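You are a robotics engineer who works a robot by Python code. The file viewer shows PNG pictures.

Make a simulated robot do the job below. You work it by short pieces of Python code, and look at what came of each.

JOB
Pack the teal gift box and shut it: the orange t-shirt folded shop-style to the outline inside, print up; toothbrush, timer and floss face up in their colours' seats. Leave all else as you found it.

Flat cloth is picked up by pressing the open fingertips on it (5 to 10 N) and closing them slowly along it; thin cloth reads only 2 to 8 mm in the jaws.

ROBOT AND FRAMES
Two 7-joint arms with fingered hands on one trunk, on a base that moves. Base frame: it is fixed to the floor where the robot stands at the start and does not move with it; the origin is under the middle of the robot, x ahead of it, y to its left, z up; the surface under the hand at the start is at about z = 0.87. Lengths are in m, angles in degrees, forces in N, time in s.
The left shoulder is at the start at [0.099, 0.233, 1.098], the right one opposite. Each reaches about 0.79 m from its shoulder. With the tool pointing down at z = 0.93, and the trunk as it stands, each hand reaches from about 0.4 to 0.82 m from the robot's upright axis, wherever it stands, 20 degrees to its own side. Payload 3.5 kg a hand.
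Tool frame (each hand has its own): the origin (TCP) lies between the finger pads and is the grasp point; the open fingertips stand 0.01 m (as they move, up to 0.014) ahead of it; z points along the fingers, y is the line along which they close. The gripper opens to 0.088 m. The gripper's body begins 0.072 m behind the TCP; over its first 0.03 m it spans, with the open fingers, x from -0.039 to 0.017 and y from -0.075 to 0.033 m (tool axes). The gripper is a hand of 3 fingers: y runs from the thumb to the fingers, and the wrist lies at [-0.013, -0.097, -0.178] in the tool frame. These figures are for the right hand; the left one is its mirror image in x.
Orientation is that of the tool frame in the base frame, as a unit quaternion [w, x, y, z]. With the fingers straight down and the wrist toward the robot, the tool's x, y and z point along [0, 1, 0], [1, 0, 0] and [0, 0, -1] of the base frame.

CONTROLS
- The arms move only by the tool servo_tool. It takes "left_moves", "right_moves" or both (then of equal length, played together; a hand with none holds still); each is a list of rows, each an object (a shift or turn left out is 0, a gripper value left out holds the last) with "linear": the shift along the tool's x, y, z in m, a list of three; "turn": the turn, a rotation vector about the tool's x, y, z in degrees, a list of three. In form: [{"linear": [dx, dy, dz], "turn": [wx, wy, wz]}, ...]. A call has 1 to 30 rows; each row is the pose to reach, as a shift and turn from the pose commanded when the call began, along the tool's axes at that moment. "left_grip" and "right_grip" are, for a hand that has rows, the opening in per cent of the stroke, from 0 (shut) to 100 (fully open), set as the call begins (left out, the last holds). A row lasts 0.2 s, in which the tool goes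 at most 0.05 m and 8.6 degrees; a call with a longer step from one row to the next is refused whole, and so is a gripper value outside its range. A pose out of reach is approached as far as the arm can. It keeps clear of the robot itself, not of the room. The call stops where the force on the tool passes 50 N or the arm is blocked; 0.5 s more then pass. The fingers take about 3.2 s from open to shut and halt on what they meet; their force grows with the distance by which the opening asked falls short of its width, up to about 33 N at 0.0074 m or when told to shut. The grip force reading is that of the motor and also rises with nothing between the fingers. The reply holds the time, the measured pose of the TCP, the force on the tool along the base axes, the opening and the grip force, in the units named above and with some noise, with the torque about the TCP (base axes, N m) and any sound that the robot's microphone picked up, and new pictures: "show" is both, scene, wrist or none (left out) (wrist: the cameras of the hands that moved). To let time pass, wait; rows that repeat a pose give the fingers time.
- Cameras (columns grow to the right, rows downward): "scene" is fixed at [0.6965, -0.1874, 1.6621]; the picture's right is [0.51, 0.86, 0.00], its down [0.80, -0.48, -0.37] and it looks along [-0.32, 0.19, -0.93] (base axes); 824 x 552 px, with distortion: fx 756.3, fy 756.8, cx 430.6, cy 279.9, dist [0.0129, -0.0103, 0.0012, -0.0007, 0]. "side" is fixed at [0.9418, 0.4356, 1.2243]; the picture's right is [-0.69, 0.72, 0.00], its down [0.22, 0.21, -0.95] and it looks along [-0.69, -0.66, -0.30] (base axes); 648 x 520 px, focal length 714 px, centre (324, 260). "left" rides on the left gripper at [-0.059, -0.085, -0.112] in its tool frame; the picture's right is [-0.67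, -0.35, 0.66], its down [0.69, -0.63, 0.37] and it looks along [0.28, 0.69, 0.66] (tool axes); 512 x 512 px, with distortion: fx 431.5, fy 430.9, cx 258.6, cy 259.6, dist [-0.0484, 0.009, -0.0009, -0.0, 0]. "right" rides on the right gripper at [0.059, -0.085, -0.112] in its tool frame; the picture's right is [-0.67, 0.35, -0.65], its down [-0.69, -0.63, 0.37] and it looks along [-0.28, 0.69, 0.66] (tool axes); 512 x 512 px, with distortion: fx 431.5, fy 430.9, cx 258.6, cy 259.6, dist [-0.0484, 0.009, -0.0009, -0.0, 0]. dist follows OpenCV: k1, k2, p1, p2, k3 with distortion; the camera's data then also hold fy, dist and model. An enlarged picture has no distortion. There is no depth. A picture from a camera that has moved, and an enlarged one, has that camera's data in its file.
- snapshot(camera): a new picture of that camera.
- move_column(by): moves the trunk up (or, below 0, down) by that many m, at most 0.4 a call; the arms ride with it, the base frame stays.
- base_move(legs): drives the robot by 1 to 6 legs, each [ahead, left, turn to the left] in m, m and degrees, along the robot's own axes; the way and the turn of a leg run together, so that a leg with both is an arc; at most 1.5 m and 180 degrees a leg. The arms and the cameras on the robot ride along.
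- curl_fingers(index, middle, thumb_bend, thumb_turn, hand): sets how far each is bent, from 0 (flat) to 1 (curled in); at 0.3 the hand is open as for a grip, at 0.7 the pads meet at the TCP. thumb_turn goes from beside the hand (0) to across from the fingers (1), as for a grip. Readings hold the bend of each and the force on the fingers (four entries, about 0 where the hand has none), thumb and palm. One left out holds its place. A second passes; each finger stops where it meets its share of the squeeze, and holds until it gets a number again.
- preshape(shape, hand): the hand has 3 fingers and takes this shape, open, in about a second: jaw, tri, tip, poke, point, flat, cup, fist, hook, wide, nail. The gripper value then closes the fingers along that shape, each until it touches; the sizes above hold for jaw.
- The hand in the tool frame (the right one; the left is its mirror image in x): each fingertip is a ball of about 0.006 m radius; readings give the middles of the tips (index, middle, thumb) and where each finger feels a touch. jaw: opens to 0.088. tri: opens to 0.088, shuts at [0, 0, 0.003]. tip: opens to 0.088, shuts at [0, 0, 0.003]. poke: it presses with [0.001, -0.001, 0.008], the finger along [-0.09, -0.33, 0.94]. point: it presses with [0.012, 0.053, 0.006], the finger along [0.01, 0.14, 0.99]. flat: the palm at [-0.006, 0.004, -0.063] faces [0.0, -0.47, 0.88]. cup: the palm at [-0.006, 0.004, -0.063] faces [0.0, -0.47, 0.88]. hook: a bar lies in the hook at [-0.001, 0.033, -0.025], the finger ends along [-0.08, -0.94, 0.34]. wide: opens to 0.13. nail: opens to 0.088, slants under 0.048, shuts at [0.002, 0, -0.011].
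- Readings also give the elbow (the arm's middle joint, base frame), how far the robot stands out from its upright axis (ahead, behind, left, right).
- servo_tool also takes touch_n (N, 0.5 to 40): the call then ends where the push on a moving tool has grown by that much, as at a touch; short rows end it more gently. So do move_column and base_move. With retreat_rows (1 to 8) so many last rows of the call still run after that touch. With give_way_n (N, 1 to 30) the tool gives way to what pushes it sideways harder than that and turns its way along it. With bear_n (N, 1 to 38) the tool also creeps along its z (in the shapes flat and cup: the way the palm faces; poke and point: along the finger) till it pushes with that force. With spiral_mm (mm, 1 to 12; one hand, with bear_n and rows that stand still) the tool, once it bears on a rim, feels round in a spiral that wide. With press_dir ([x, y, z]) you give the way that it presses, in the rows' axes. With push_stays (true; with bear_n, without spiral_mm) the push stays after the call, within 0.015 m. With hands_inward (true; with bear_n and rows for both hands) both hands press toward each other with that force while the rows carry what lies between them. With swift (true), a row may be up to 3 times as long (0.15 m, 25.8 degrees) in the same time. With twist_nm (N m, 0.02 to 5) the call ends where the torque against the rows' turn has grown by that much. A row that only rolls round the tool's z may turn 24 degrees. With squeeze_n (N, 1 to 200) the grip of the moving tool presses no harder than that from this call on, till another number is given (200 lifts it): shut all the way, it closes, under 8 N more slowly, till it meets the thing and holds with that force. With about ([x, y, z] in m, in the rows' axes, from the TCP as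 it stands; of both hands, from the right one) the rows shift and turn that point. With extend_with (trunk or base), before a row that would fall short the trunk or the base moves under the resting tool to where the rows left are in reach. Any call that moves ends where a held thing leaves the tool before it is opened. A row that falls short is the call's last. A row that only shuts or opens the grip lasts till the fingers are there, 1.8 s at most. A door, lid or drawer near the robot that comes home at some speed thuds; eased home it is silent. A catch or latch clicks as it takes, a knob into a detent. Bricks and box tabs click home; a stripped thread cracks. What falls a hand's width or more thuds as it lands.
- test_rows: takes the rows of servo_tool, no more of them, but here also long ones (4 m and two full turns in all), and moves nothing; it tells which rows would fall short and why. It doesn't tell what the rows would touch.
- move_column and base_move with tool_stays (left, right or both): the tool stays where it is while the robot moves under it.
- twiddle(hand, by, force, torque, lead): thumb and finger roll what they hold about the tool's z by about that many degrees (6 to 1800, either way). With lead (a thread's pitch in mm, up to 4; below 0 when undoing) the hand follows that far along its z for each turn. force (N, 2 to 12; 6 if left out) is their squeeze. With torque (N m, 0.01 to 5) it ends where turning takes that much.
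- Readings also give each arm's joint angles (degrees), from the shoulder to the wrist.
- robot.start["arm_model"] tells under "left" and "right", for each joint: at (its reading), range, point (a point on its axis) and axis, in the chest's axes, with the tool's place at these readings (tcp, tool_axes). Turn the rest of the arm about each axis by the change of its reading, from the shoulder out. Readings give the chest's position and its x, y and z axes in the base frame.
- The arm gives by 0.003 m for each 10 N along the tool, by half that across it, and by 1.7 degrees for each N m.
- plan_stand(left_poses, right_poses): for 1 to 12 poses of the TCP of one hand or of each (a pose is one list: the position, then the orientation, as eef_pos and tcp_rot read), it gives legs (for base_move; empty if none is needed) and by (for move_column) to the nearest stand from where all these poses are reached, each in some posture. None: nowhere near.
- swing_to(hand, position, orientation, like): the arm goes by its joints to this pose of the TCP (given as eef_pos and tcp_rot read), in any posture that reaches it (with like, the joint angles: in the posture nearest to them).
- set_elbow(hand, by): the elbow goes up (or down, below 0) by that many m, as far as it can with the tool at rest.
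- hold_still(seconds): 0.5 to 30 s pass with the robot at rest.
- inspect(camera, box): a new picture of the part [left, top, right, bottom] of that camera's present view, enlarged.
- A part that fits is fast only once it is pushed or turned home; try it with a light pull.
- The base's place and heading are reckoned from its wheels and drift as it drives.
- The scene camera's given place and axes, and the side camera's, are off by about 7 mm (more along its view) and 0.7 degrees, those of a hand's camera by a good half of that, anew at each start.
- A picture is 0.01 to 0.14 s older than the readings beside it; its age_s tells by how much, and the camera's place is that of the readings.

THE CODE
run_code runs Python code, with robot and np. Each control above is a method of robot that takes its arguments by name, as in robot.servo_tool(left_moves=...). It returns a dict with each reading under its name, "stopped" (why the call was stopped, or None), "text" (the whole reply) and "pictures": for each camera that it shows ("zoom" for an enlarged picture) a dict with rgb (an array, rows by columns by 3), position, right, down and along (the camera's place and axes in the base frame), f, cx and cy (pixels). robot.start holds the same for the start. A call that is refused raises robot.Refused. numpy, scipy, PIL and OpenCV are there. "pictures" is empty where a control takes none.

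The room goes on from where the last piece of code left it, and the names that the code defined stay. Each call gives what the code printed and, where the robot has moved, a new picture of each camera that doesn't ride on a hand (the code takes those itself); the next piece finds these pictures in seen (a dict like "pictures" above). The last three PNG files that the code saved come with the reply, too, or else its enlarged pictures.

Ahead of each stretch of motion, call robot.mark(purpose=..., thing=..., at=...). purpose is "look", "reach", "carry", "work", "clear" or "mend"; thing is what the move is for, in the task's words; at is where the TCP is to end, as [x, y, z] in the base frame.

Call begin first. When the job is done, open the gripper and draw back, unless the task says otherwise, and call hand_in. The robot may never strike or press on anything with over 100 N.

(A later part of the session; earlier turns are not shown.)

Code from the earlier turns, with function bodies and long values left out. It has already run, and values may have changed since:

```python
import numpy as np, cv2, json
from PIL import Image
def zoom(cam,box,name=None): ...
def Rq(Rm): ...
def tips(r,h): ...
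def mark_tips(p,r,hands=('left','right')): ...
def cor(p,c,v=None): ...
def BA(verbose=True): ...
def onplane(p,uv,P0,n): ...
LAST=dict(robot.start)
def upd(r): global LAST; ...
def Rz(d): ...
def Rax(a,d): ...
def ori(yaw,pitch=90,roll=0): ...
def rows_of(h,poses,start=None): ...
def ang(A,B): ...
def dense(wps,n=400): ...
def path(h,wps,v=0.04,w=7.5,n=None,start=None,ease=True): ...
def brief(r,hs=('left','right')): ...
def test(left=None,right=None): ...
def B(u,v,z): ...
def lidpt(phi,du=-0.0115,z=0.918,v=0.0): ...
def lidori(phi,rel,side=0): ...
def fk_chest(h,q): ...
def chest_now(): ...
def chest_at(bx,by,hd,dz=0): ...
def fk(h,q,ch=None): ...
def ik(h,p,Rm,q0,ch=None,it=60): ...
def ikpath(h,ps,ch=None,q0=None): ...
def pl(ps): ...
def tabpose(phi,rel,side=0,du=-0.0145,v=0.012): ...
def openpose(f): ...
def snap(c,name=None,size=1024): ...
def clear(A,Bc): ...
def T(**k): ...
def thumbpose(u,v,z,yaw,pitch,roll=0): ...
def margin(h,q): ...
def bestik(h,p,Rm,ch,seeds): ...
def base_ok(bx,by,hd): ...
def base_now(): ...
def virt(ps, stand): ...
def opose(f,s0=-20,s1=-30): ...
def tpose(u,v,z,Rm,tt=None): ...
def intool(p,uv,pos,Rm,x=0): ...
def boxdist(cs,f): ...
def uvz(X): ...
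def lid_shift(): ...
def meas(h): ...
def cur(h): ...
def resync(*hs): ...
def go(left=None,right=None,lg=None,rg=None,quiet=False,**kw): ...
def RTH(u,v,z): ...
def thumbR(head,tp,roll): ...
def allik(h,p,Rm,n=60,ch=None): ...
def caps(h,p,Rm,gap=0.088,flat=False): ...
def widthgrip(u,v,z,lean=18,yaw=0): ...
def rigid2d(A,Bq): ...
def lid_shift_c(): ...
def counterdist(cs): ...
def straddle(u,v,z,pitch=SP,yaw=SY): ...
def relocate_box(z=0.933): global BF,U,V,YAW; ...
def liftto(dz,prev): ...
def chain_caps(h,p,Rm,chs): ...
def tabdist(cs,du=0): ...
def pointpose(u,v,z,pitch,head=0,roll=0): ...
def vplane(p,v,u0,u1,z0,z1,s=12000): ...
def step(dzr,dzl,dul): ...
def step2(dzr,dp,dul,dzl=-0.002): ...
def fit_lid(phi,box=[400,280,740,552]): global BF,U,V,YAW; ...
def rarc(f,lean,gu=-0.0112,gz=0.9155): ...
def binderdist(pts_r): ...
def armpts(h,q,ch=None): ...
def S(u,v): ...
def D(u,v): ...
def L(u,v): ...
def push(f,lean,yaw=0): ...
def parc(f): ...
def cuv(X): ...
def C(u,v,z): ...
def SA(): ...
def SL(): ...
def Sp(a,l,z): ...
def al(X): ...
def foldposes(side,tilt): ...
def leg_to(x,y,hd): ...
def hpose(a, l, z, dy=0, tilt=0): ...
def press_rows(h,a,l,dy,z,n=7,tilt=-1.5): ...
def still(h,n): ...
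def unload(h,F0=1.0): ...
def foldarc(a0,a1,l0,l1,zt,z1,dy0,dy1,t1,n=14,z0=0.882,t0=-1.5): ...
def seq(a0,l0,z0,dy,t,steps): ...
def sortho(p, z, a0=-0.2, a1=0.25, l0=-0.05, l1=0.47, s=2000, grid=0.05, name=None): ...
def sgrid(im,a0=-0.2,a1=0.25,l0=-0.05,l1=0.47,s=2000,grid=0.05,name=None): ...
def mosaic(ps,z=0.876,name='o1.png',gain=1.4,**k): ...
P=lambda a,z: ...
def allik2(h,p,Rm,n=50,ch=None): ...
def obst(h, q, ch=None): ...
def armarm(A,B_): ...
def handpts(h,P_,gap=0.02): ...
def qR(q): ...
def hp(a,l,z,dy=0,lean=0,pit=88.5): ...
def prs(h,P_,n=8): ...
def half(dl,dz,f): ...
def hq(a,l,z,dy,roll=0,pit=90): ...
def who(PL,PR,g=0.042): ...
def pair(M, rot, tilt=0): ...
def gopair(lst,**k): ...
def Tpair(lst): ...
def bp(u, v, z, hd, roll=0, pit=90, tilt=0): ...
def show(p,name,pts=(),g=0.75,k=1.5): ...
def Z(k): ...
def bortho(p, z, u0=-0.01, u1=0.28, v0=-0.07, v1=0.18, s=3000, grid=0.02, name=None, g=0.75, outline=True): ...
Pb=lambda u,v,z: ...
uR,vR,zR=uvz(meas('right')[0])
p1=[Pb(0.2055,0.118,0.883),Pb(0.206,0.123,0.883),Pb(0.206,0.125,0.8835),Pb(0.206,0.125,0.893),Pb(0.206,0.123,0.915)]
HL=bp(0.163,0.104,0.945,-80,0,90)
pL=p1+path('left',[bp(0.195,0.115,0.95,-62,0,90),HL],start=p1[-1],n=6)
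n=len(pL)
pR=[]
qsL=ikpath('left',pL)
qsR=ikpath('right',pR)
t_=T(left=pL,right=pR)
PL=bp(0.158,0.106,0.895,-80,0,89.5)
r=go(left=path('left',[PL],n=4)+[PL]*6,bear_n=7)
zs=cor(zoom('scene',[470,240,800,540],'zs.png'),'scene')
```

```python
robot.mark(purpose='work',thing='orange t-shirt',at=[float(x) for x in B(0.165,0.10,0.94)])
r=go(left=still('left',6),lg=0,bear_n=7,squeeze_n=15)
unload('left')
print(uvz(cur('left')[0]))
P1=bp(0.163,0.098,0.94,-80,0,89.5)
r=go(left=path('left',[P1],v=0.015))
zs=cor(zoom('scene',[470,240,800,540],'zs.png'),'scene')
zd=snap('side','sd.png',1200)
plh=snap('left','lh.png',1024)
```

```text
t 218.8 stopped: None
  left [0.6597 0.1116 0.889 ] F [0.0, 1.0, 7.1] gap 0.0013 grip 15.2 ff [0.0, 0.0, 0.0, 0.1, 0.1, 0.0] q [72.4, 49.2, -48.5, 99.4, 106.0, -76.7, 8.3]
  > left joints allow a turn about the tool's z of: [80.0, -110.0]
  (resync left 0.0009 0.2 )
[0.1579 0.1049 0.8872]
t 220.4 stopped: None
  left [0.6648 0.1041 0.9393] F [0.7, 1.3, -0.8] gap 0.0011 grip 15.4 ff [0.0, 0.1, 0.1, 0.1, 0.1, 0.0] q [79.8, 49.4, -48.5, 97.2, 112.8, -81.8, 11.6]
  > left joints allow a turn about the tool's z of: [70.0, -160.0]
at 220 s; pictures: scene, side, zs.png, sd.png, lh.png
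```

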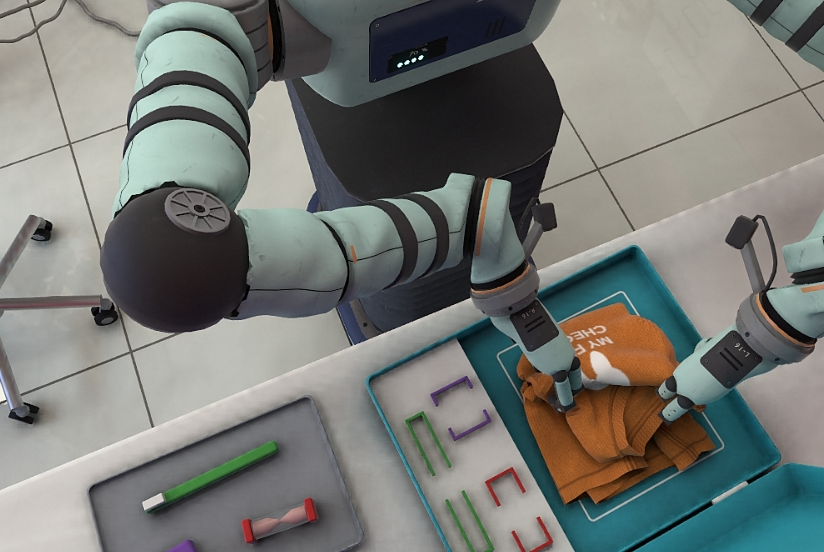

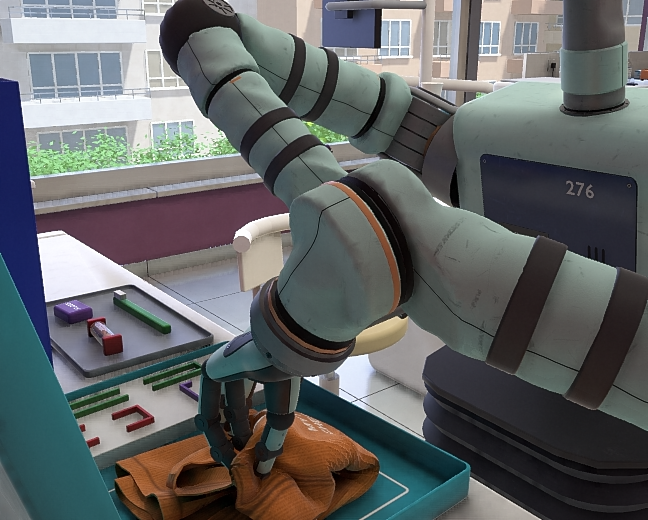

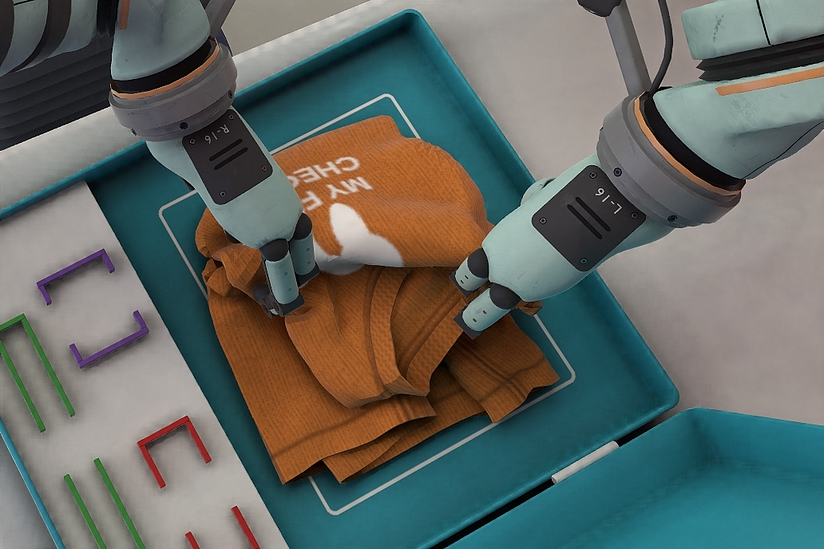

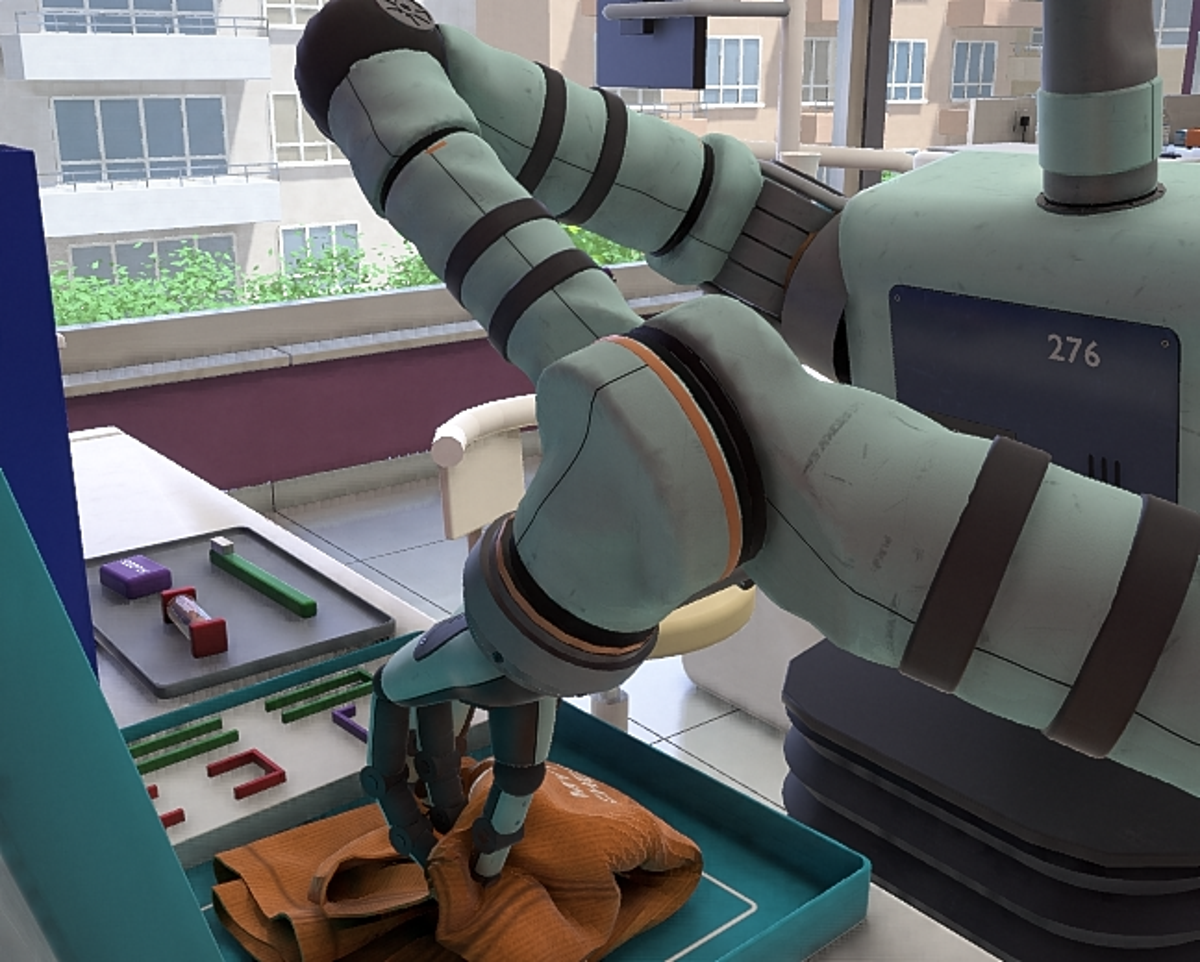

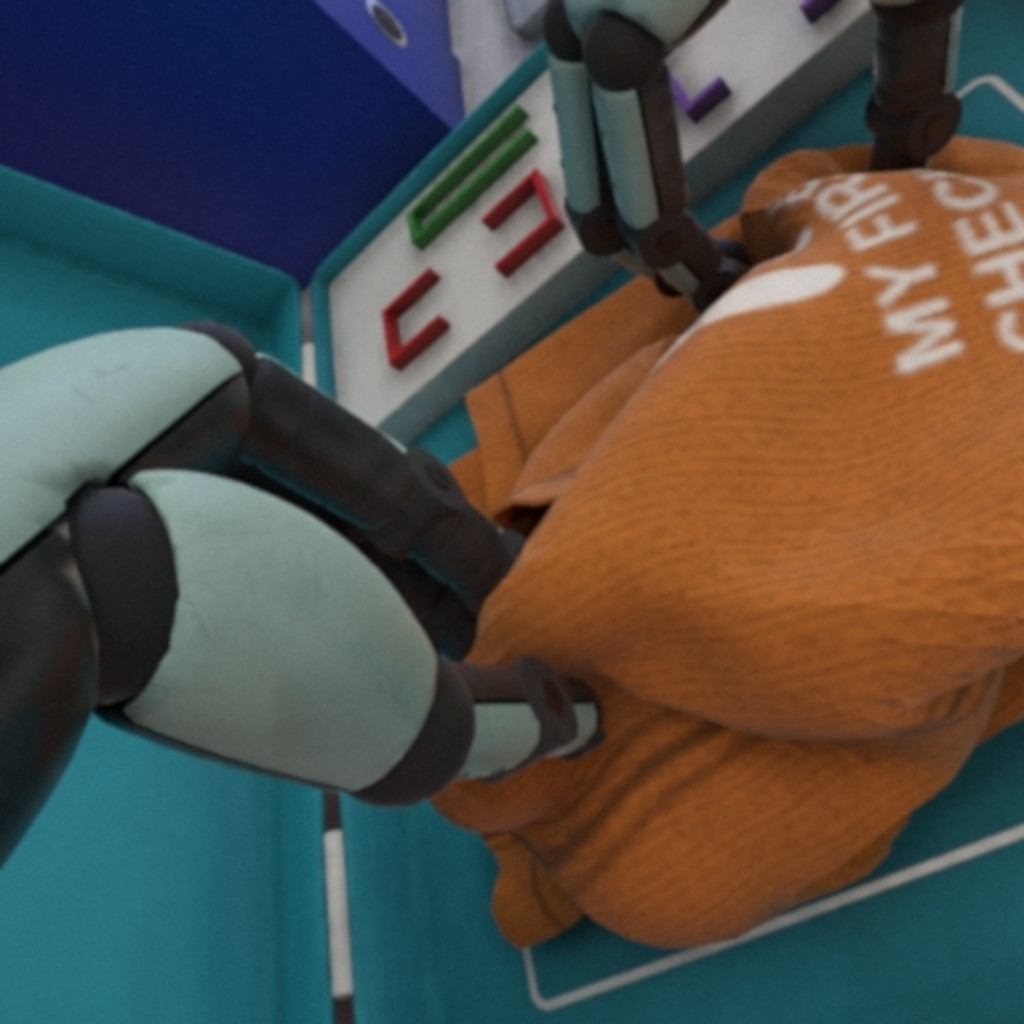

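```python
a=bortho(zs,0.90,name=None)
b=bortho(plh,0.885,name=None)
Image.fromarray(np.hstack([a,b])).save('o1.png')
zz=cor(zoom('side',[100,380,480,520],'zd.png'),'side')
prh=snap('right','rh.png',1024)
print(tips(LAST,'left'),[uvz(t) for t in tips(LAST,'left')],[uvz(t) for t in tips(LAST,'right')])
```

```text
[[0.6605 0.0962 0.9353]
 [0.6758 0.0971 0.9364]
 [0.6645 0.1123 0.9366]] [array([0.1598, 0.0897, 0.9353]), array([0.1751, 0.0916, 0.9364]), array([0.1627, 0.106 , 0.9366])] [array([0.1112, 0.0116, 0.8991]), array([ 0.1118, -0.0018,  0.8979]), array([0.0738, 0.0035, 0.8907])]
at 220 s; pictures: o1.png, zd.png, rh.png
```

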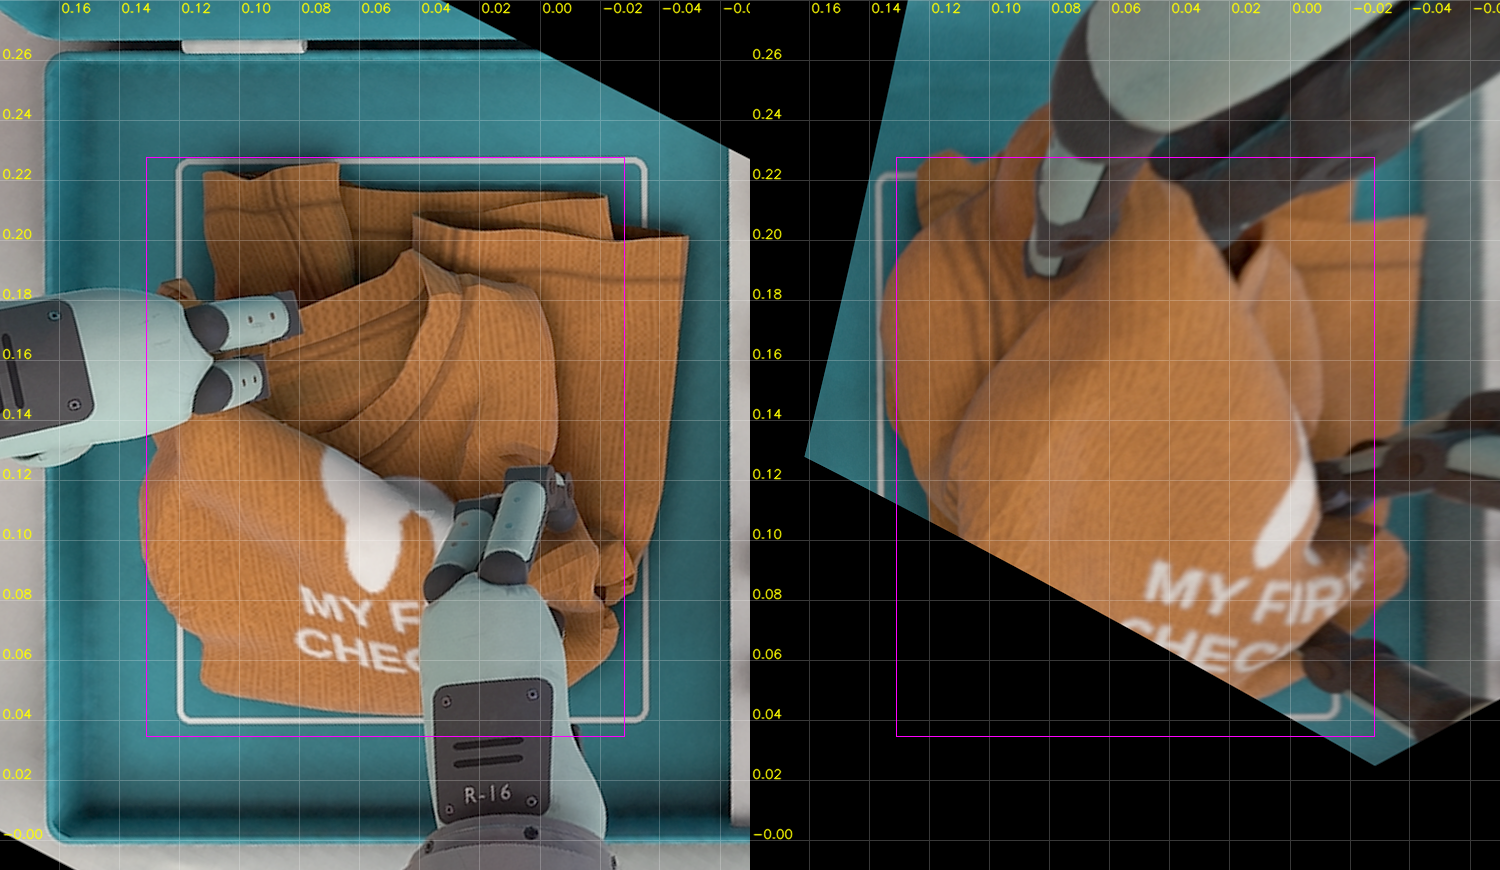

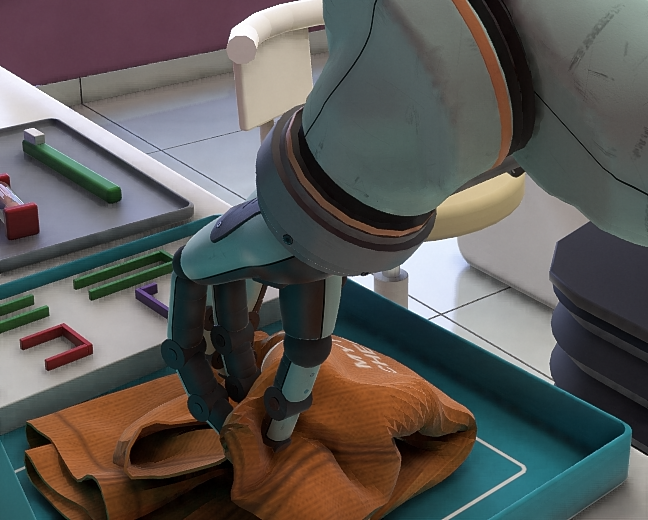

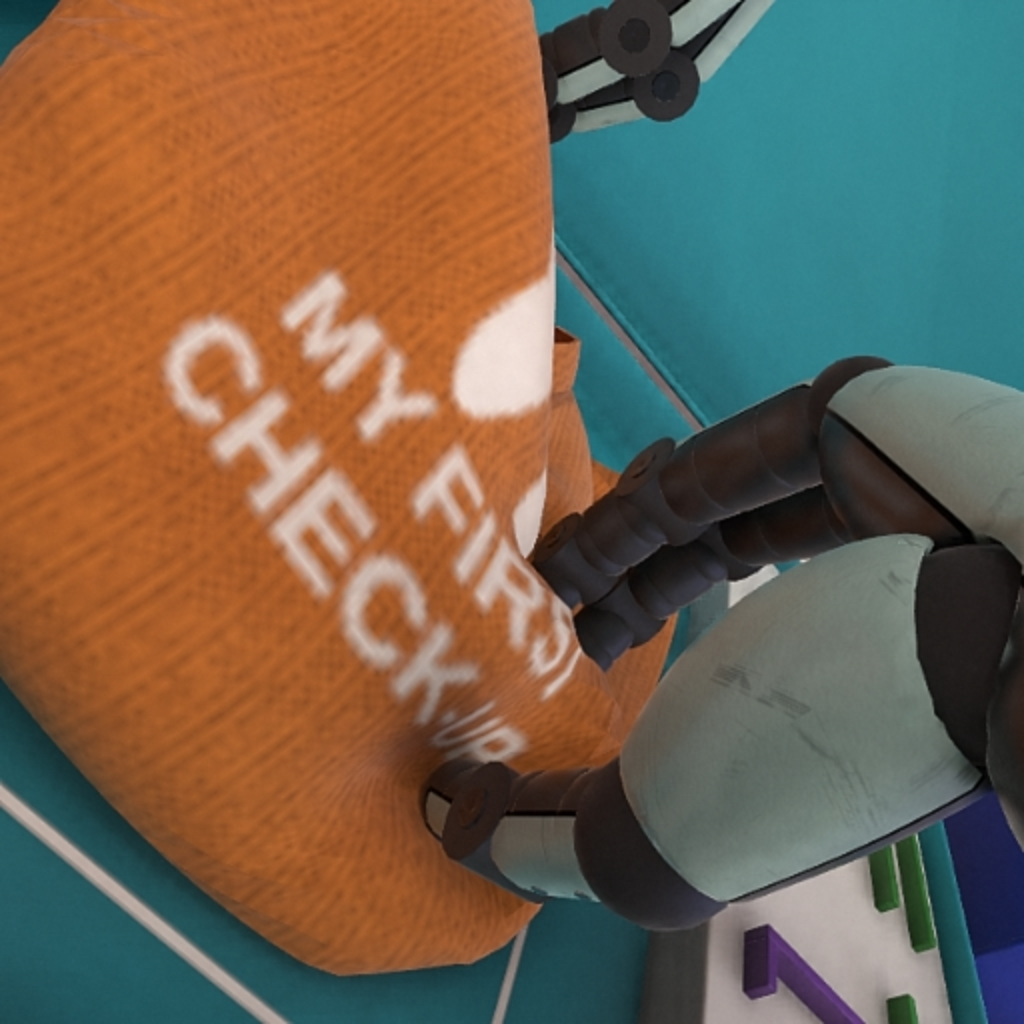

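```python
W=[bp(0.178,0.082,0.948,-82,0,89.5),bp(0.198,0.092,0.935,-86,0,89.5),bp(0.204,0.108,0.908,-90,0,89.5)]
pp=path('left',W,v=0.014)
print(len(pp),T(left=pp))
robot.mark(purpose='work',thing='orange t-shirt',at=[float(x) for x in W[-1][0]])
r=go(left=pp,touch_n=8)
zs=cor(zoom('scene',[470,240,800,540],'zs.png'),'scene')
zd=snap('side','sd.png',1200)
plh=snap('left','lh.png',1024)
```

```text
8 every row is in reach
t 224.2 stopped: None
  left [0.7064 0.1111 0.9071] F [-1.3, 0.2, 0.2] gap 0.0009 grip 14.8 ff [0.1, 0.1, 0.0, 0.0, 0.0, 0.0] q [78.3, 43.2, -46.6, 80.5, 120.0, -86.9, -10.1]
  > left joints allow a turn about the tool's z of: [70.0, -170.0]
at 225 s; pictures: scene, side, zs.png, sd.png, lh.png
```

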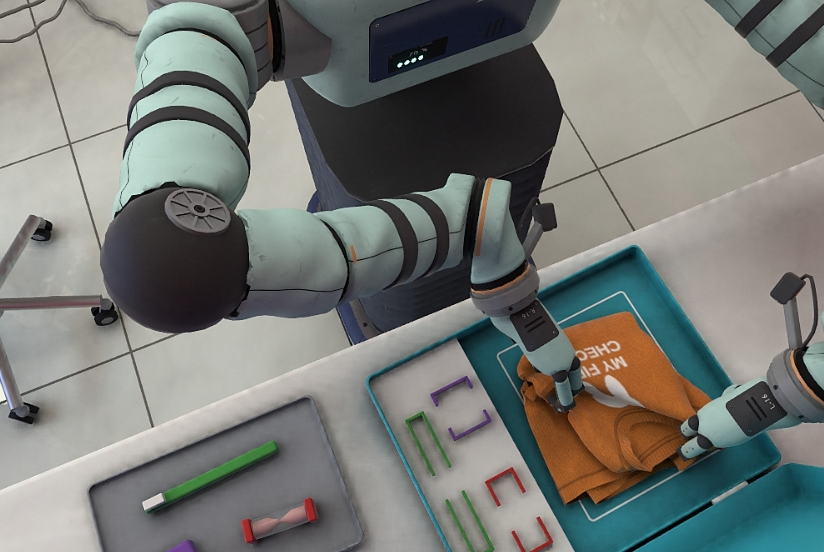

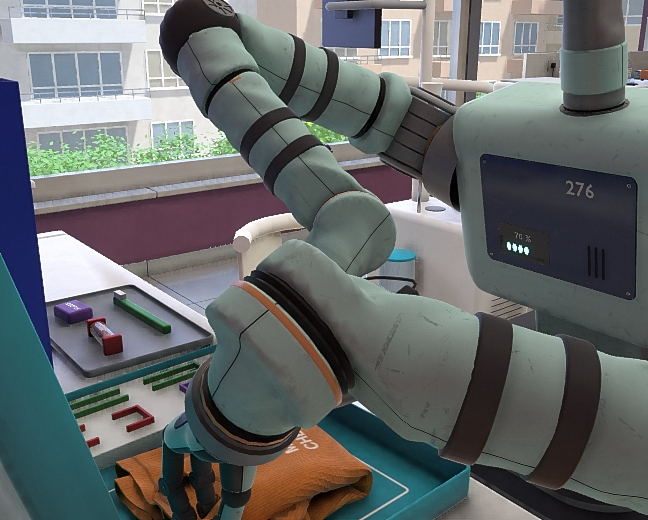

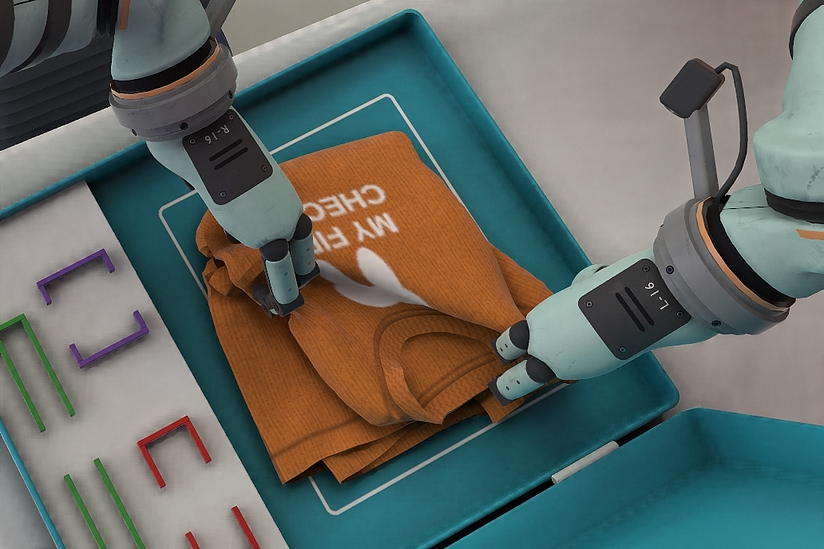

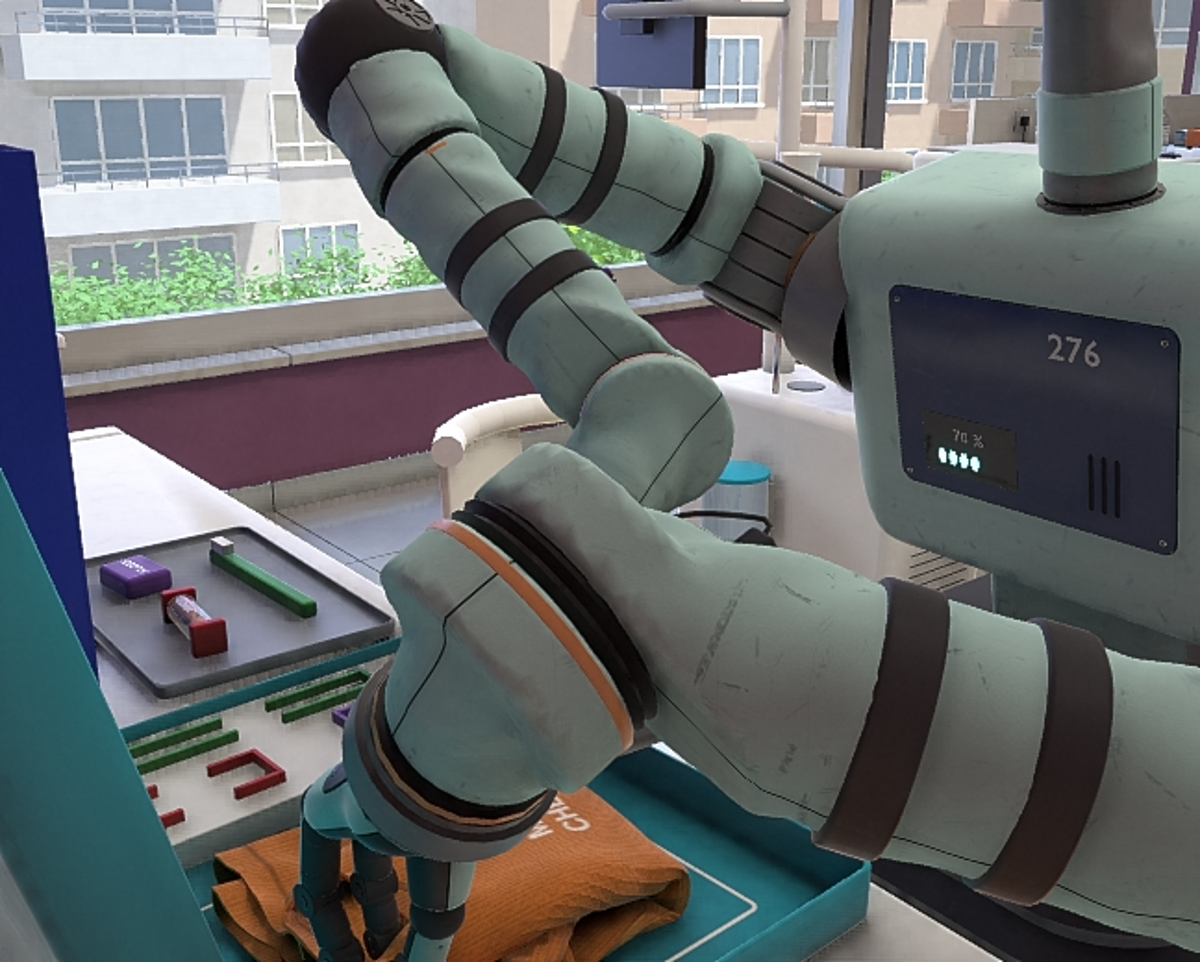

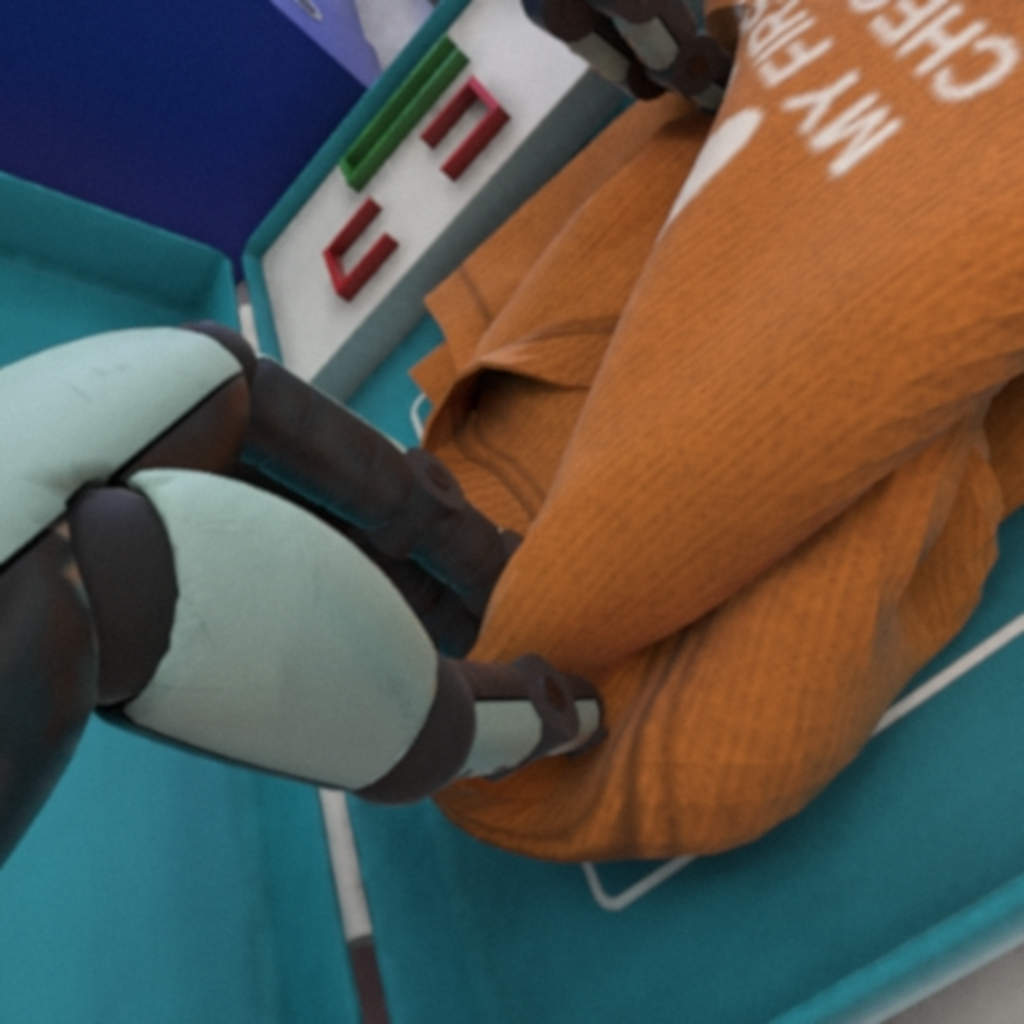

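```python
a=bortho(zs,0.895,name=None)
b=bortho(plh,0.885,name=None)
Image.fromarray(np.hstack([a,b])).save('o1.png')
prh=snap('right','rh.png',1024)
```

```text
at 225 s; pictures: o1.png, rh.png
```

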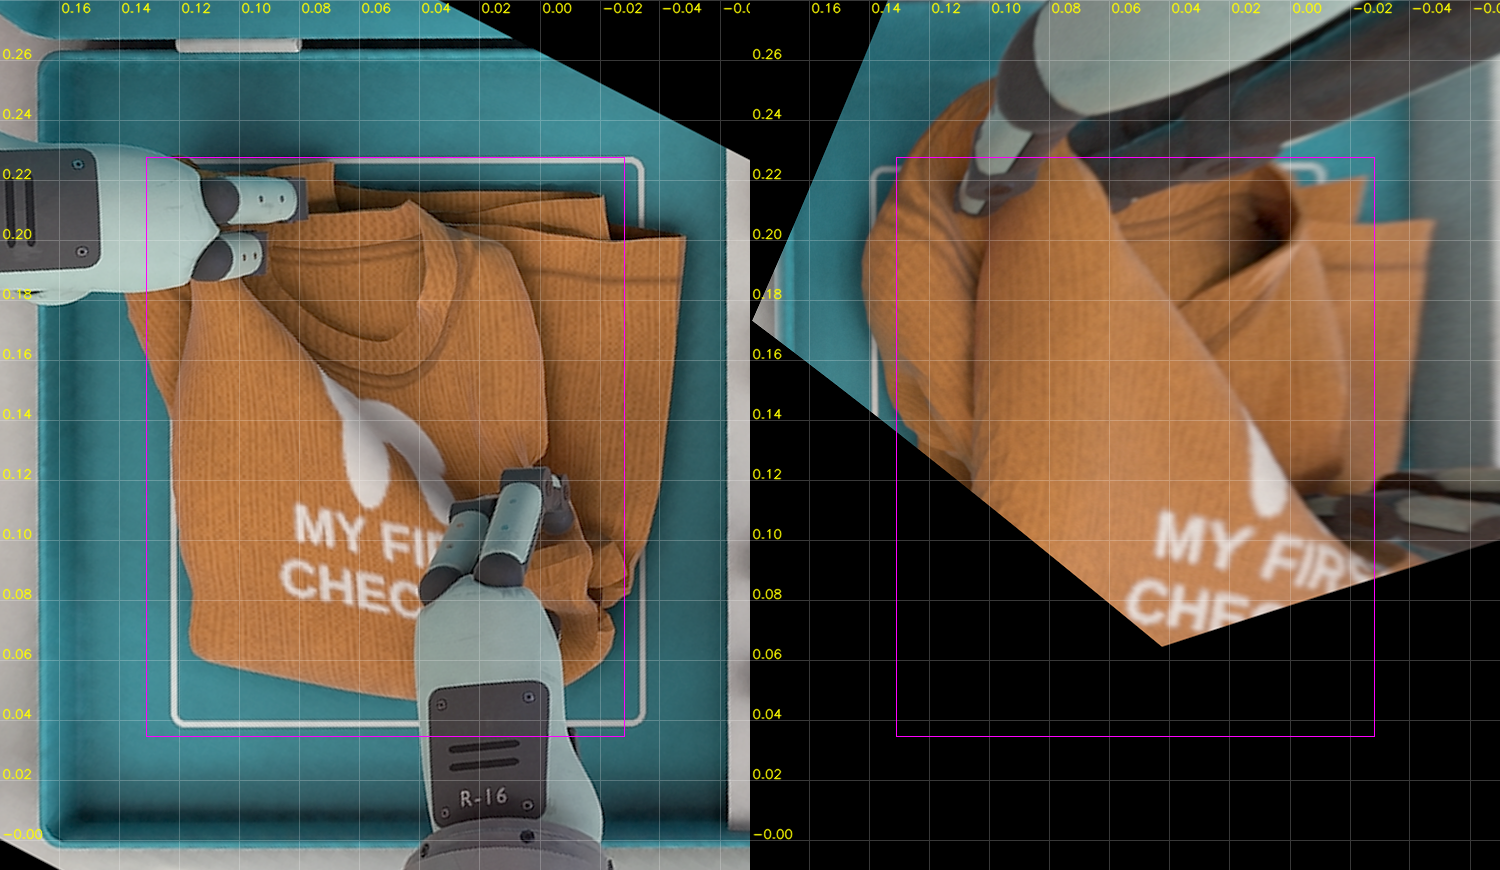

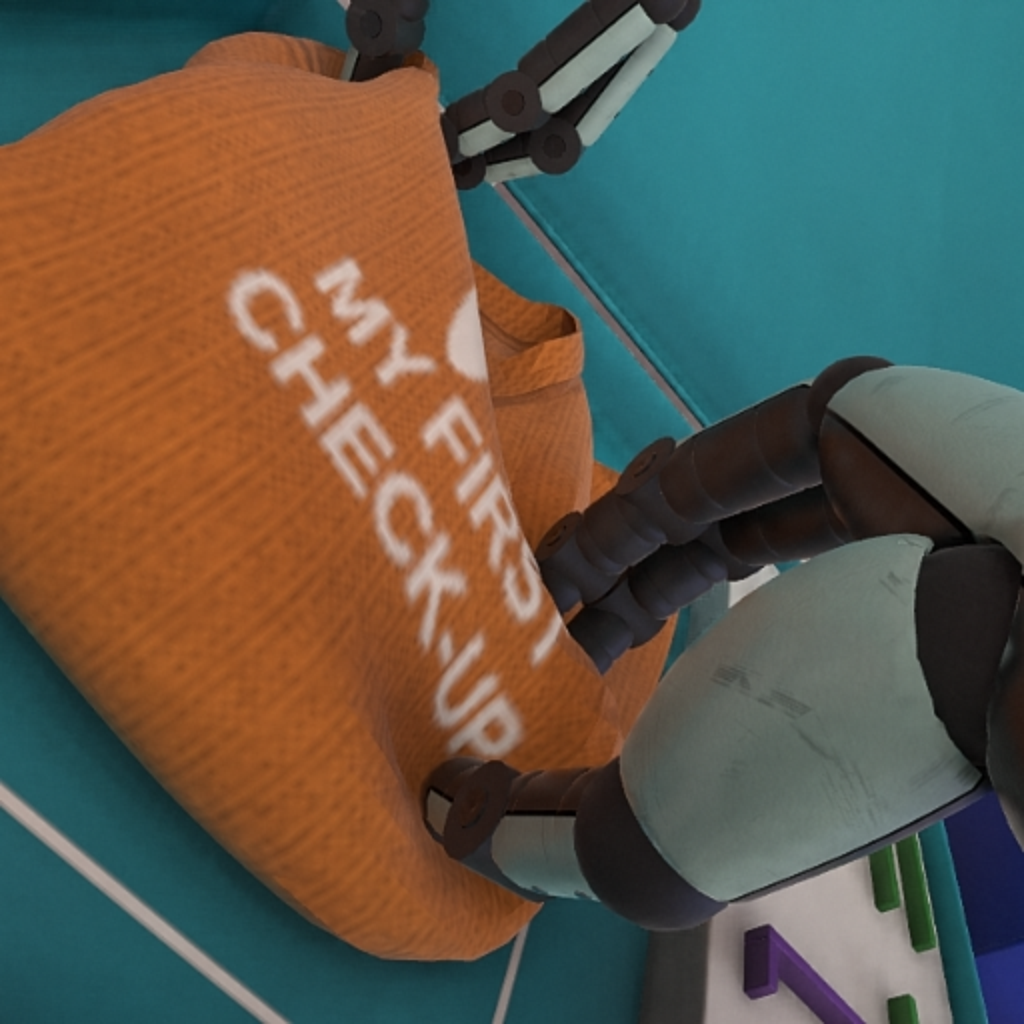

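```python
for hd in (30,40,50):
    PR=bp(0.176,0.014,0.889,hd,0,90)
    print(hd,who(meas('left'),PR,0.026))
import inspect as _i
```

```text
30 (0.009, 'index', 'index')
40 (0.006, 'index', 'index')
50 (0.004, 'index', 'index')
at 225 s; pictures: none, as the robot has not moved
```

```python
PR=bp(0.175,0.012,0.893,22,0,90)
print(who(meas('left'),bp(0.175,0.012,0.889,22,0,90),0.026))
unload('right')
W=[bp(0.094,0.004,0.925,2,0,78),bp(0.135,0.004,0.938,12,0,84),bp(0.175,0.011,0.925,22,0,90),PR]
pp=path('right',W,v=0.022)
print(len(pp),T(right=pp), min(who(meas('left'),p,0.03)[0] for p in pp))
qs=ikpath('right',pp); print(qs[-1],obst('right',qs[-1][0]), armarm(armpts('right',qs[-1][0]),armpts('left',LAST['left_joint angles'])))
```

```text
(0.015, 'index', 'index')
9 every row is in reach 0.015
(array([ 120.6918,   46.9914, -111.6942,  103.1644,   79.6132,  -41.9139,
         79.2062]), np.float64(0.00013352364542309662)) {'roll': 0.401, 'spray': 0.723, 'lid': 0.037, 'low': 0.014, 'binder': 0.112} 0.009
at 225 s; pictures: scene, side
```

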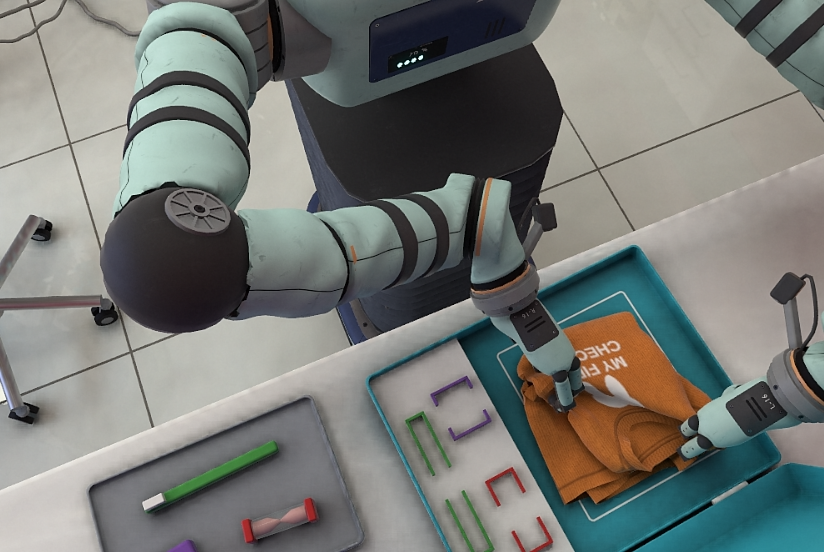

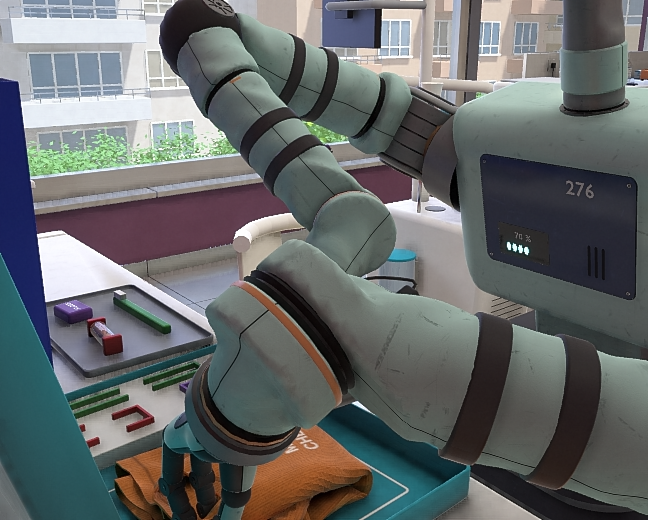

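```python
robot.mark(purpose='reach',thing='orange t-shirt',at=[float(x) for x in PR[0]])
W=[bp(0.094,0.004,0.928,2,0,78),bp(0.135,0.004,0.942,12,0,84),bp(0.175,0.011,0.928,22,0,90)]
r=go(right=path('right',W,v=0.025),rg=30)
zs=cor(zoom('scene',[470,240,800,540],'zs.png'),'scene')
prh=snap('right','rh.png',1024)
plh=snap('left','lh.png',1024)
```

```text
t 226.5 stopped: None
  right [0.6703 0.0163 0.9284] F [-0.9, 0.3, -1.3] gap 0.0268 grip 0.1 ff [0.0, 0.0, 0.0, 0.1, 0.0, 0.1] q [124.3, 49.4, -109.6, 104.6, 86.3, -45.6, 76.1]
  > right joints allow a turn about the tool's z of: [100.0, -120.0]
at 227 s; pictures: scene, side, zs.png, rh.png, lh.png
```

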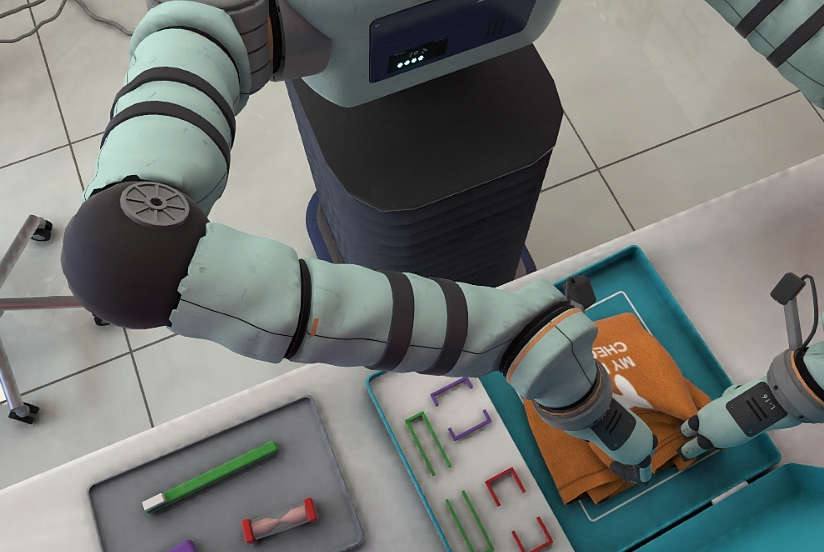

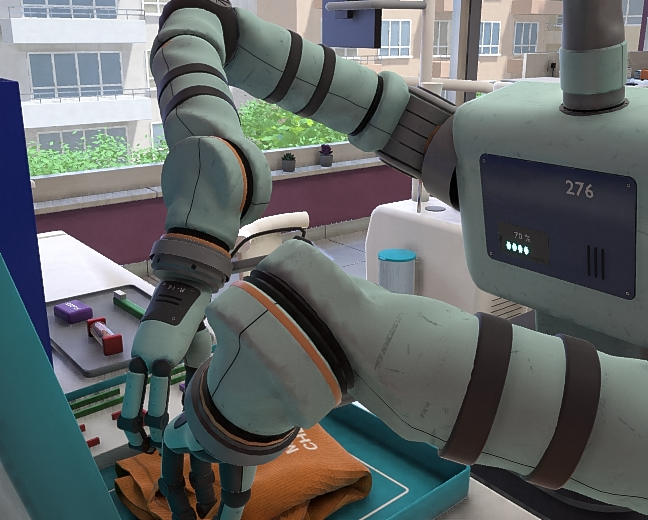

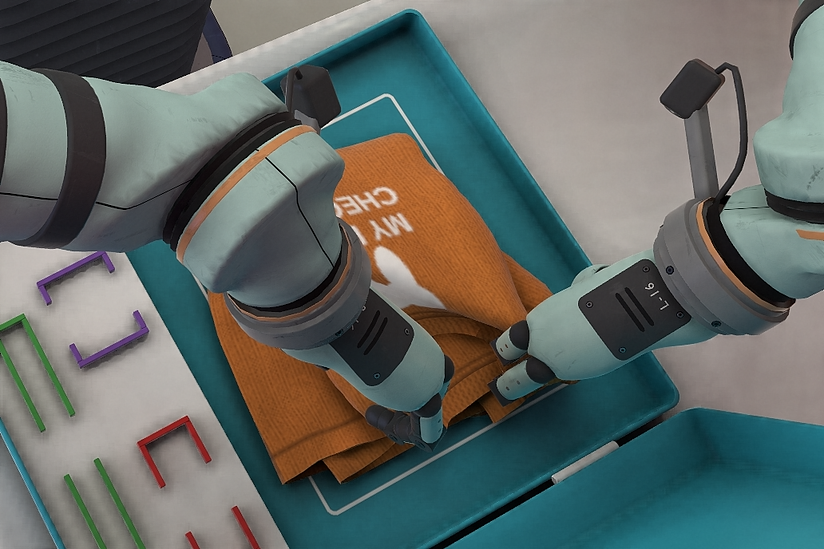

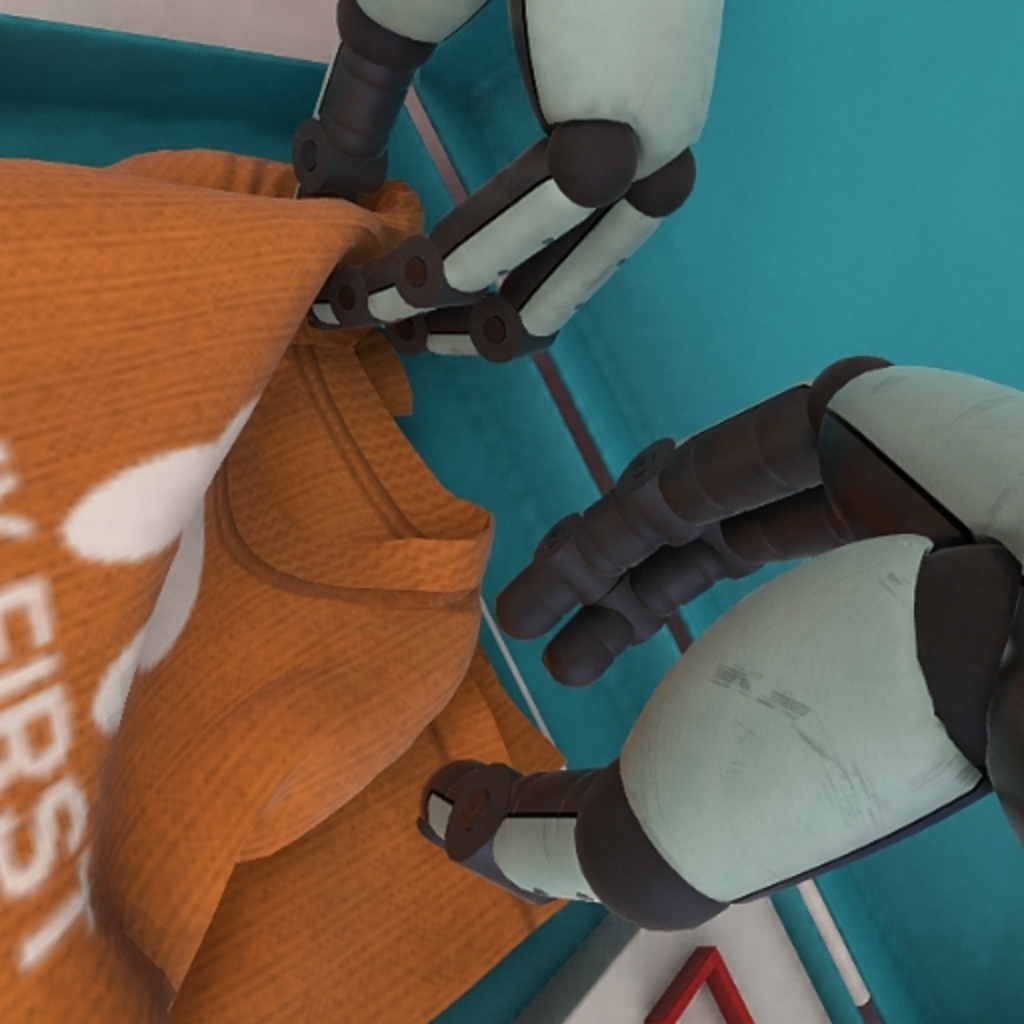

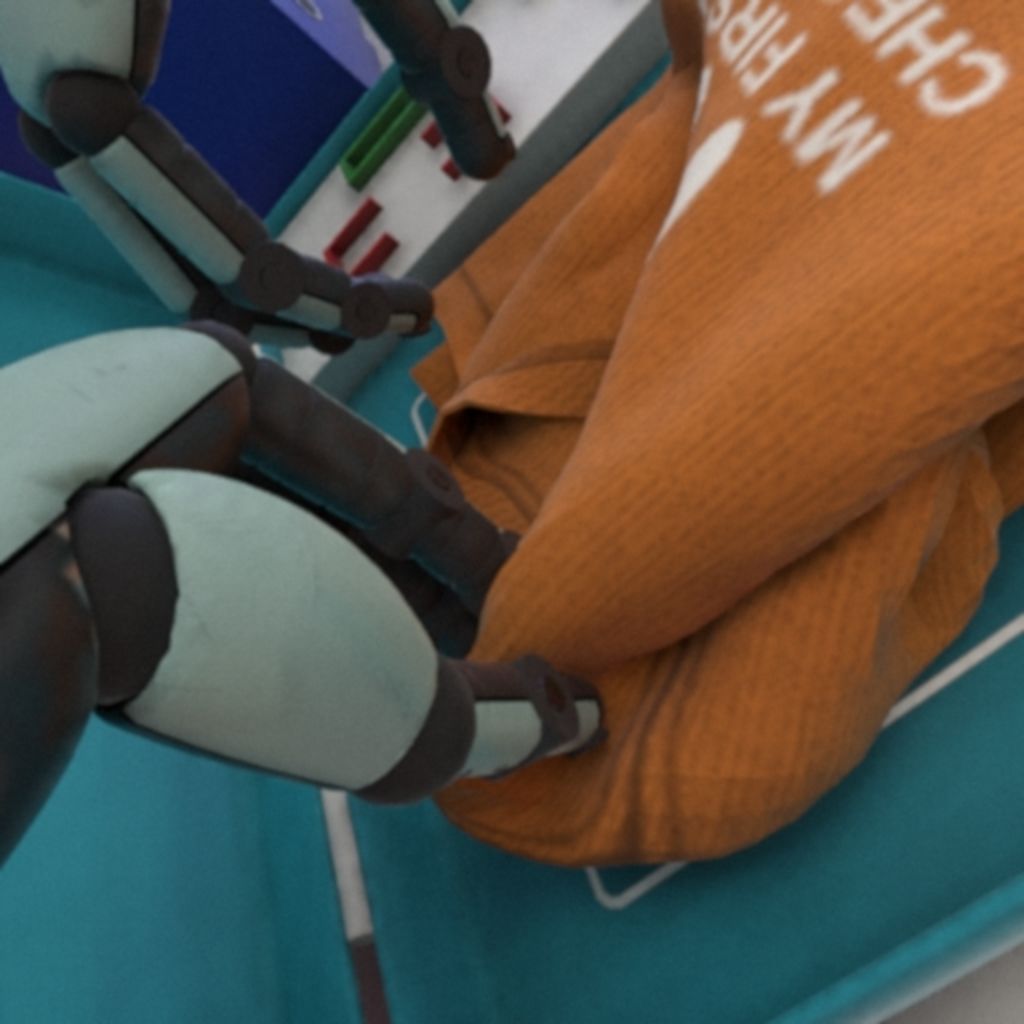

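```python
Image.fromarray(np.hstack([bortho(prh,0.90),bortho(plh,0.90)])).save('o1.png')
Image.fromarray(np.hstack([bortho(zs,0.90),bortho(prh,0.91)])).save('o2.png')
```

```text
at 227 s; pictures: o1.png, o2.png
```

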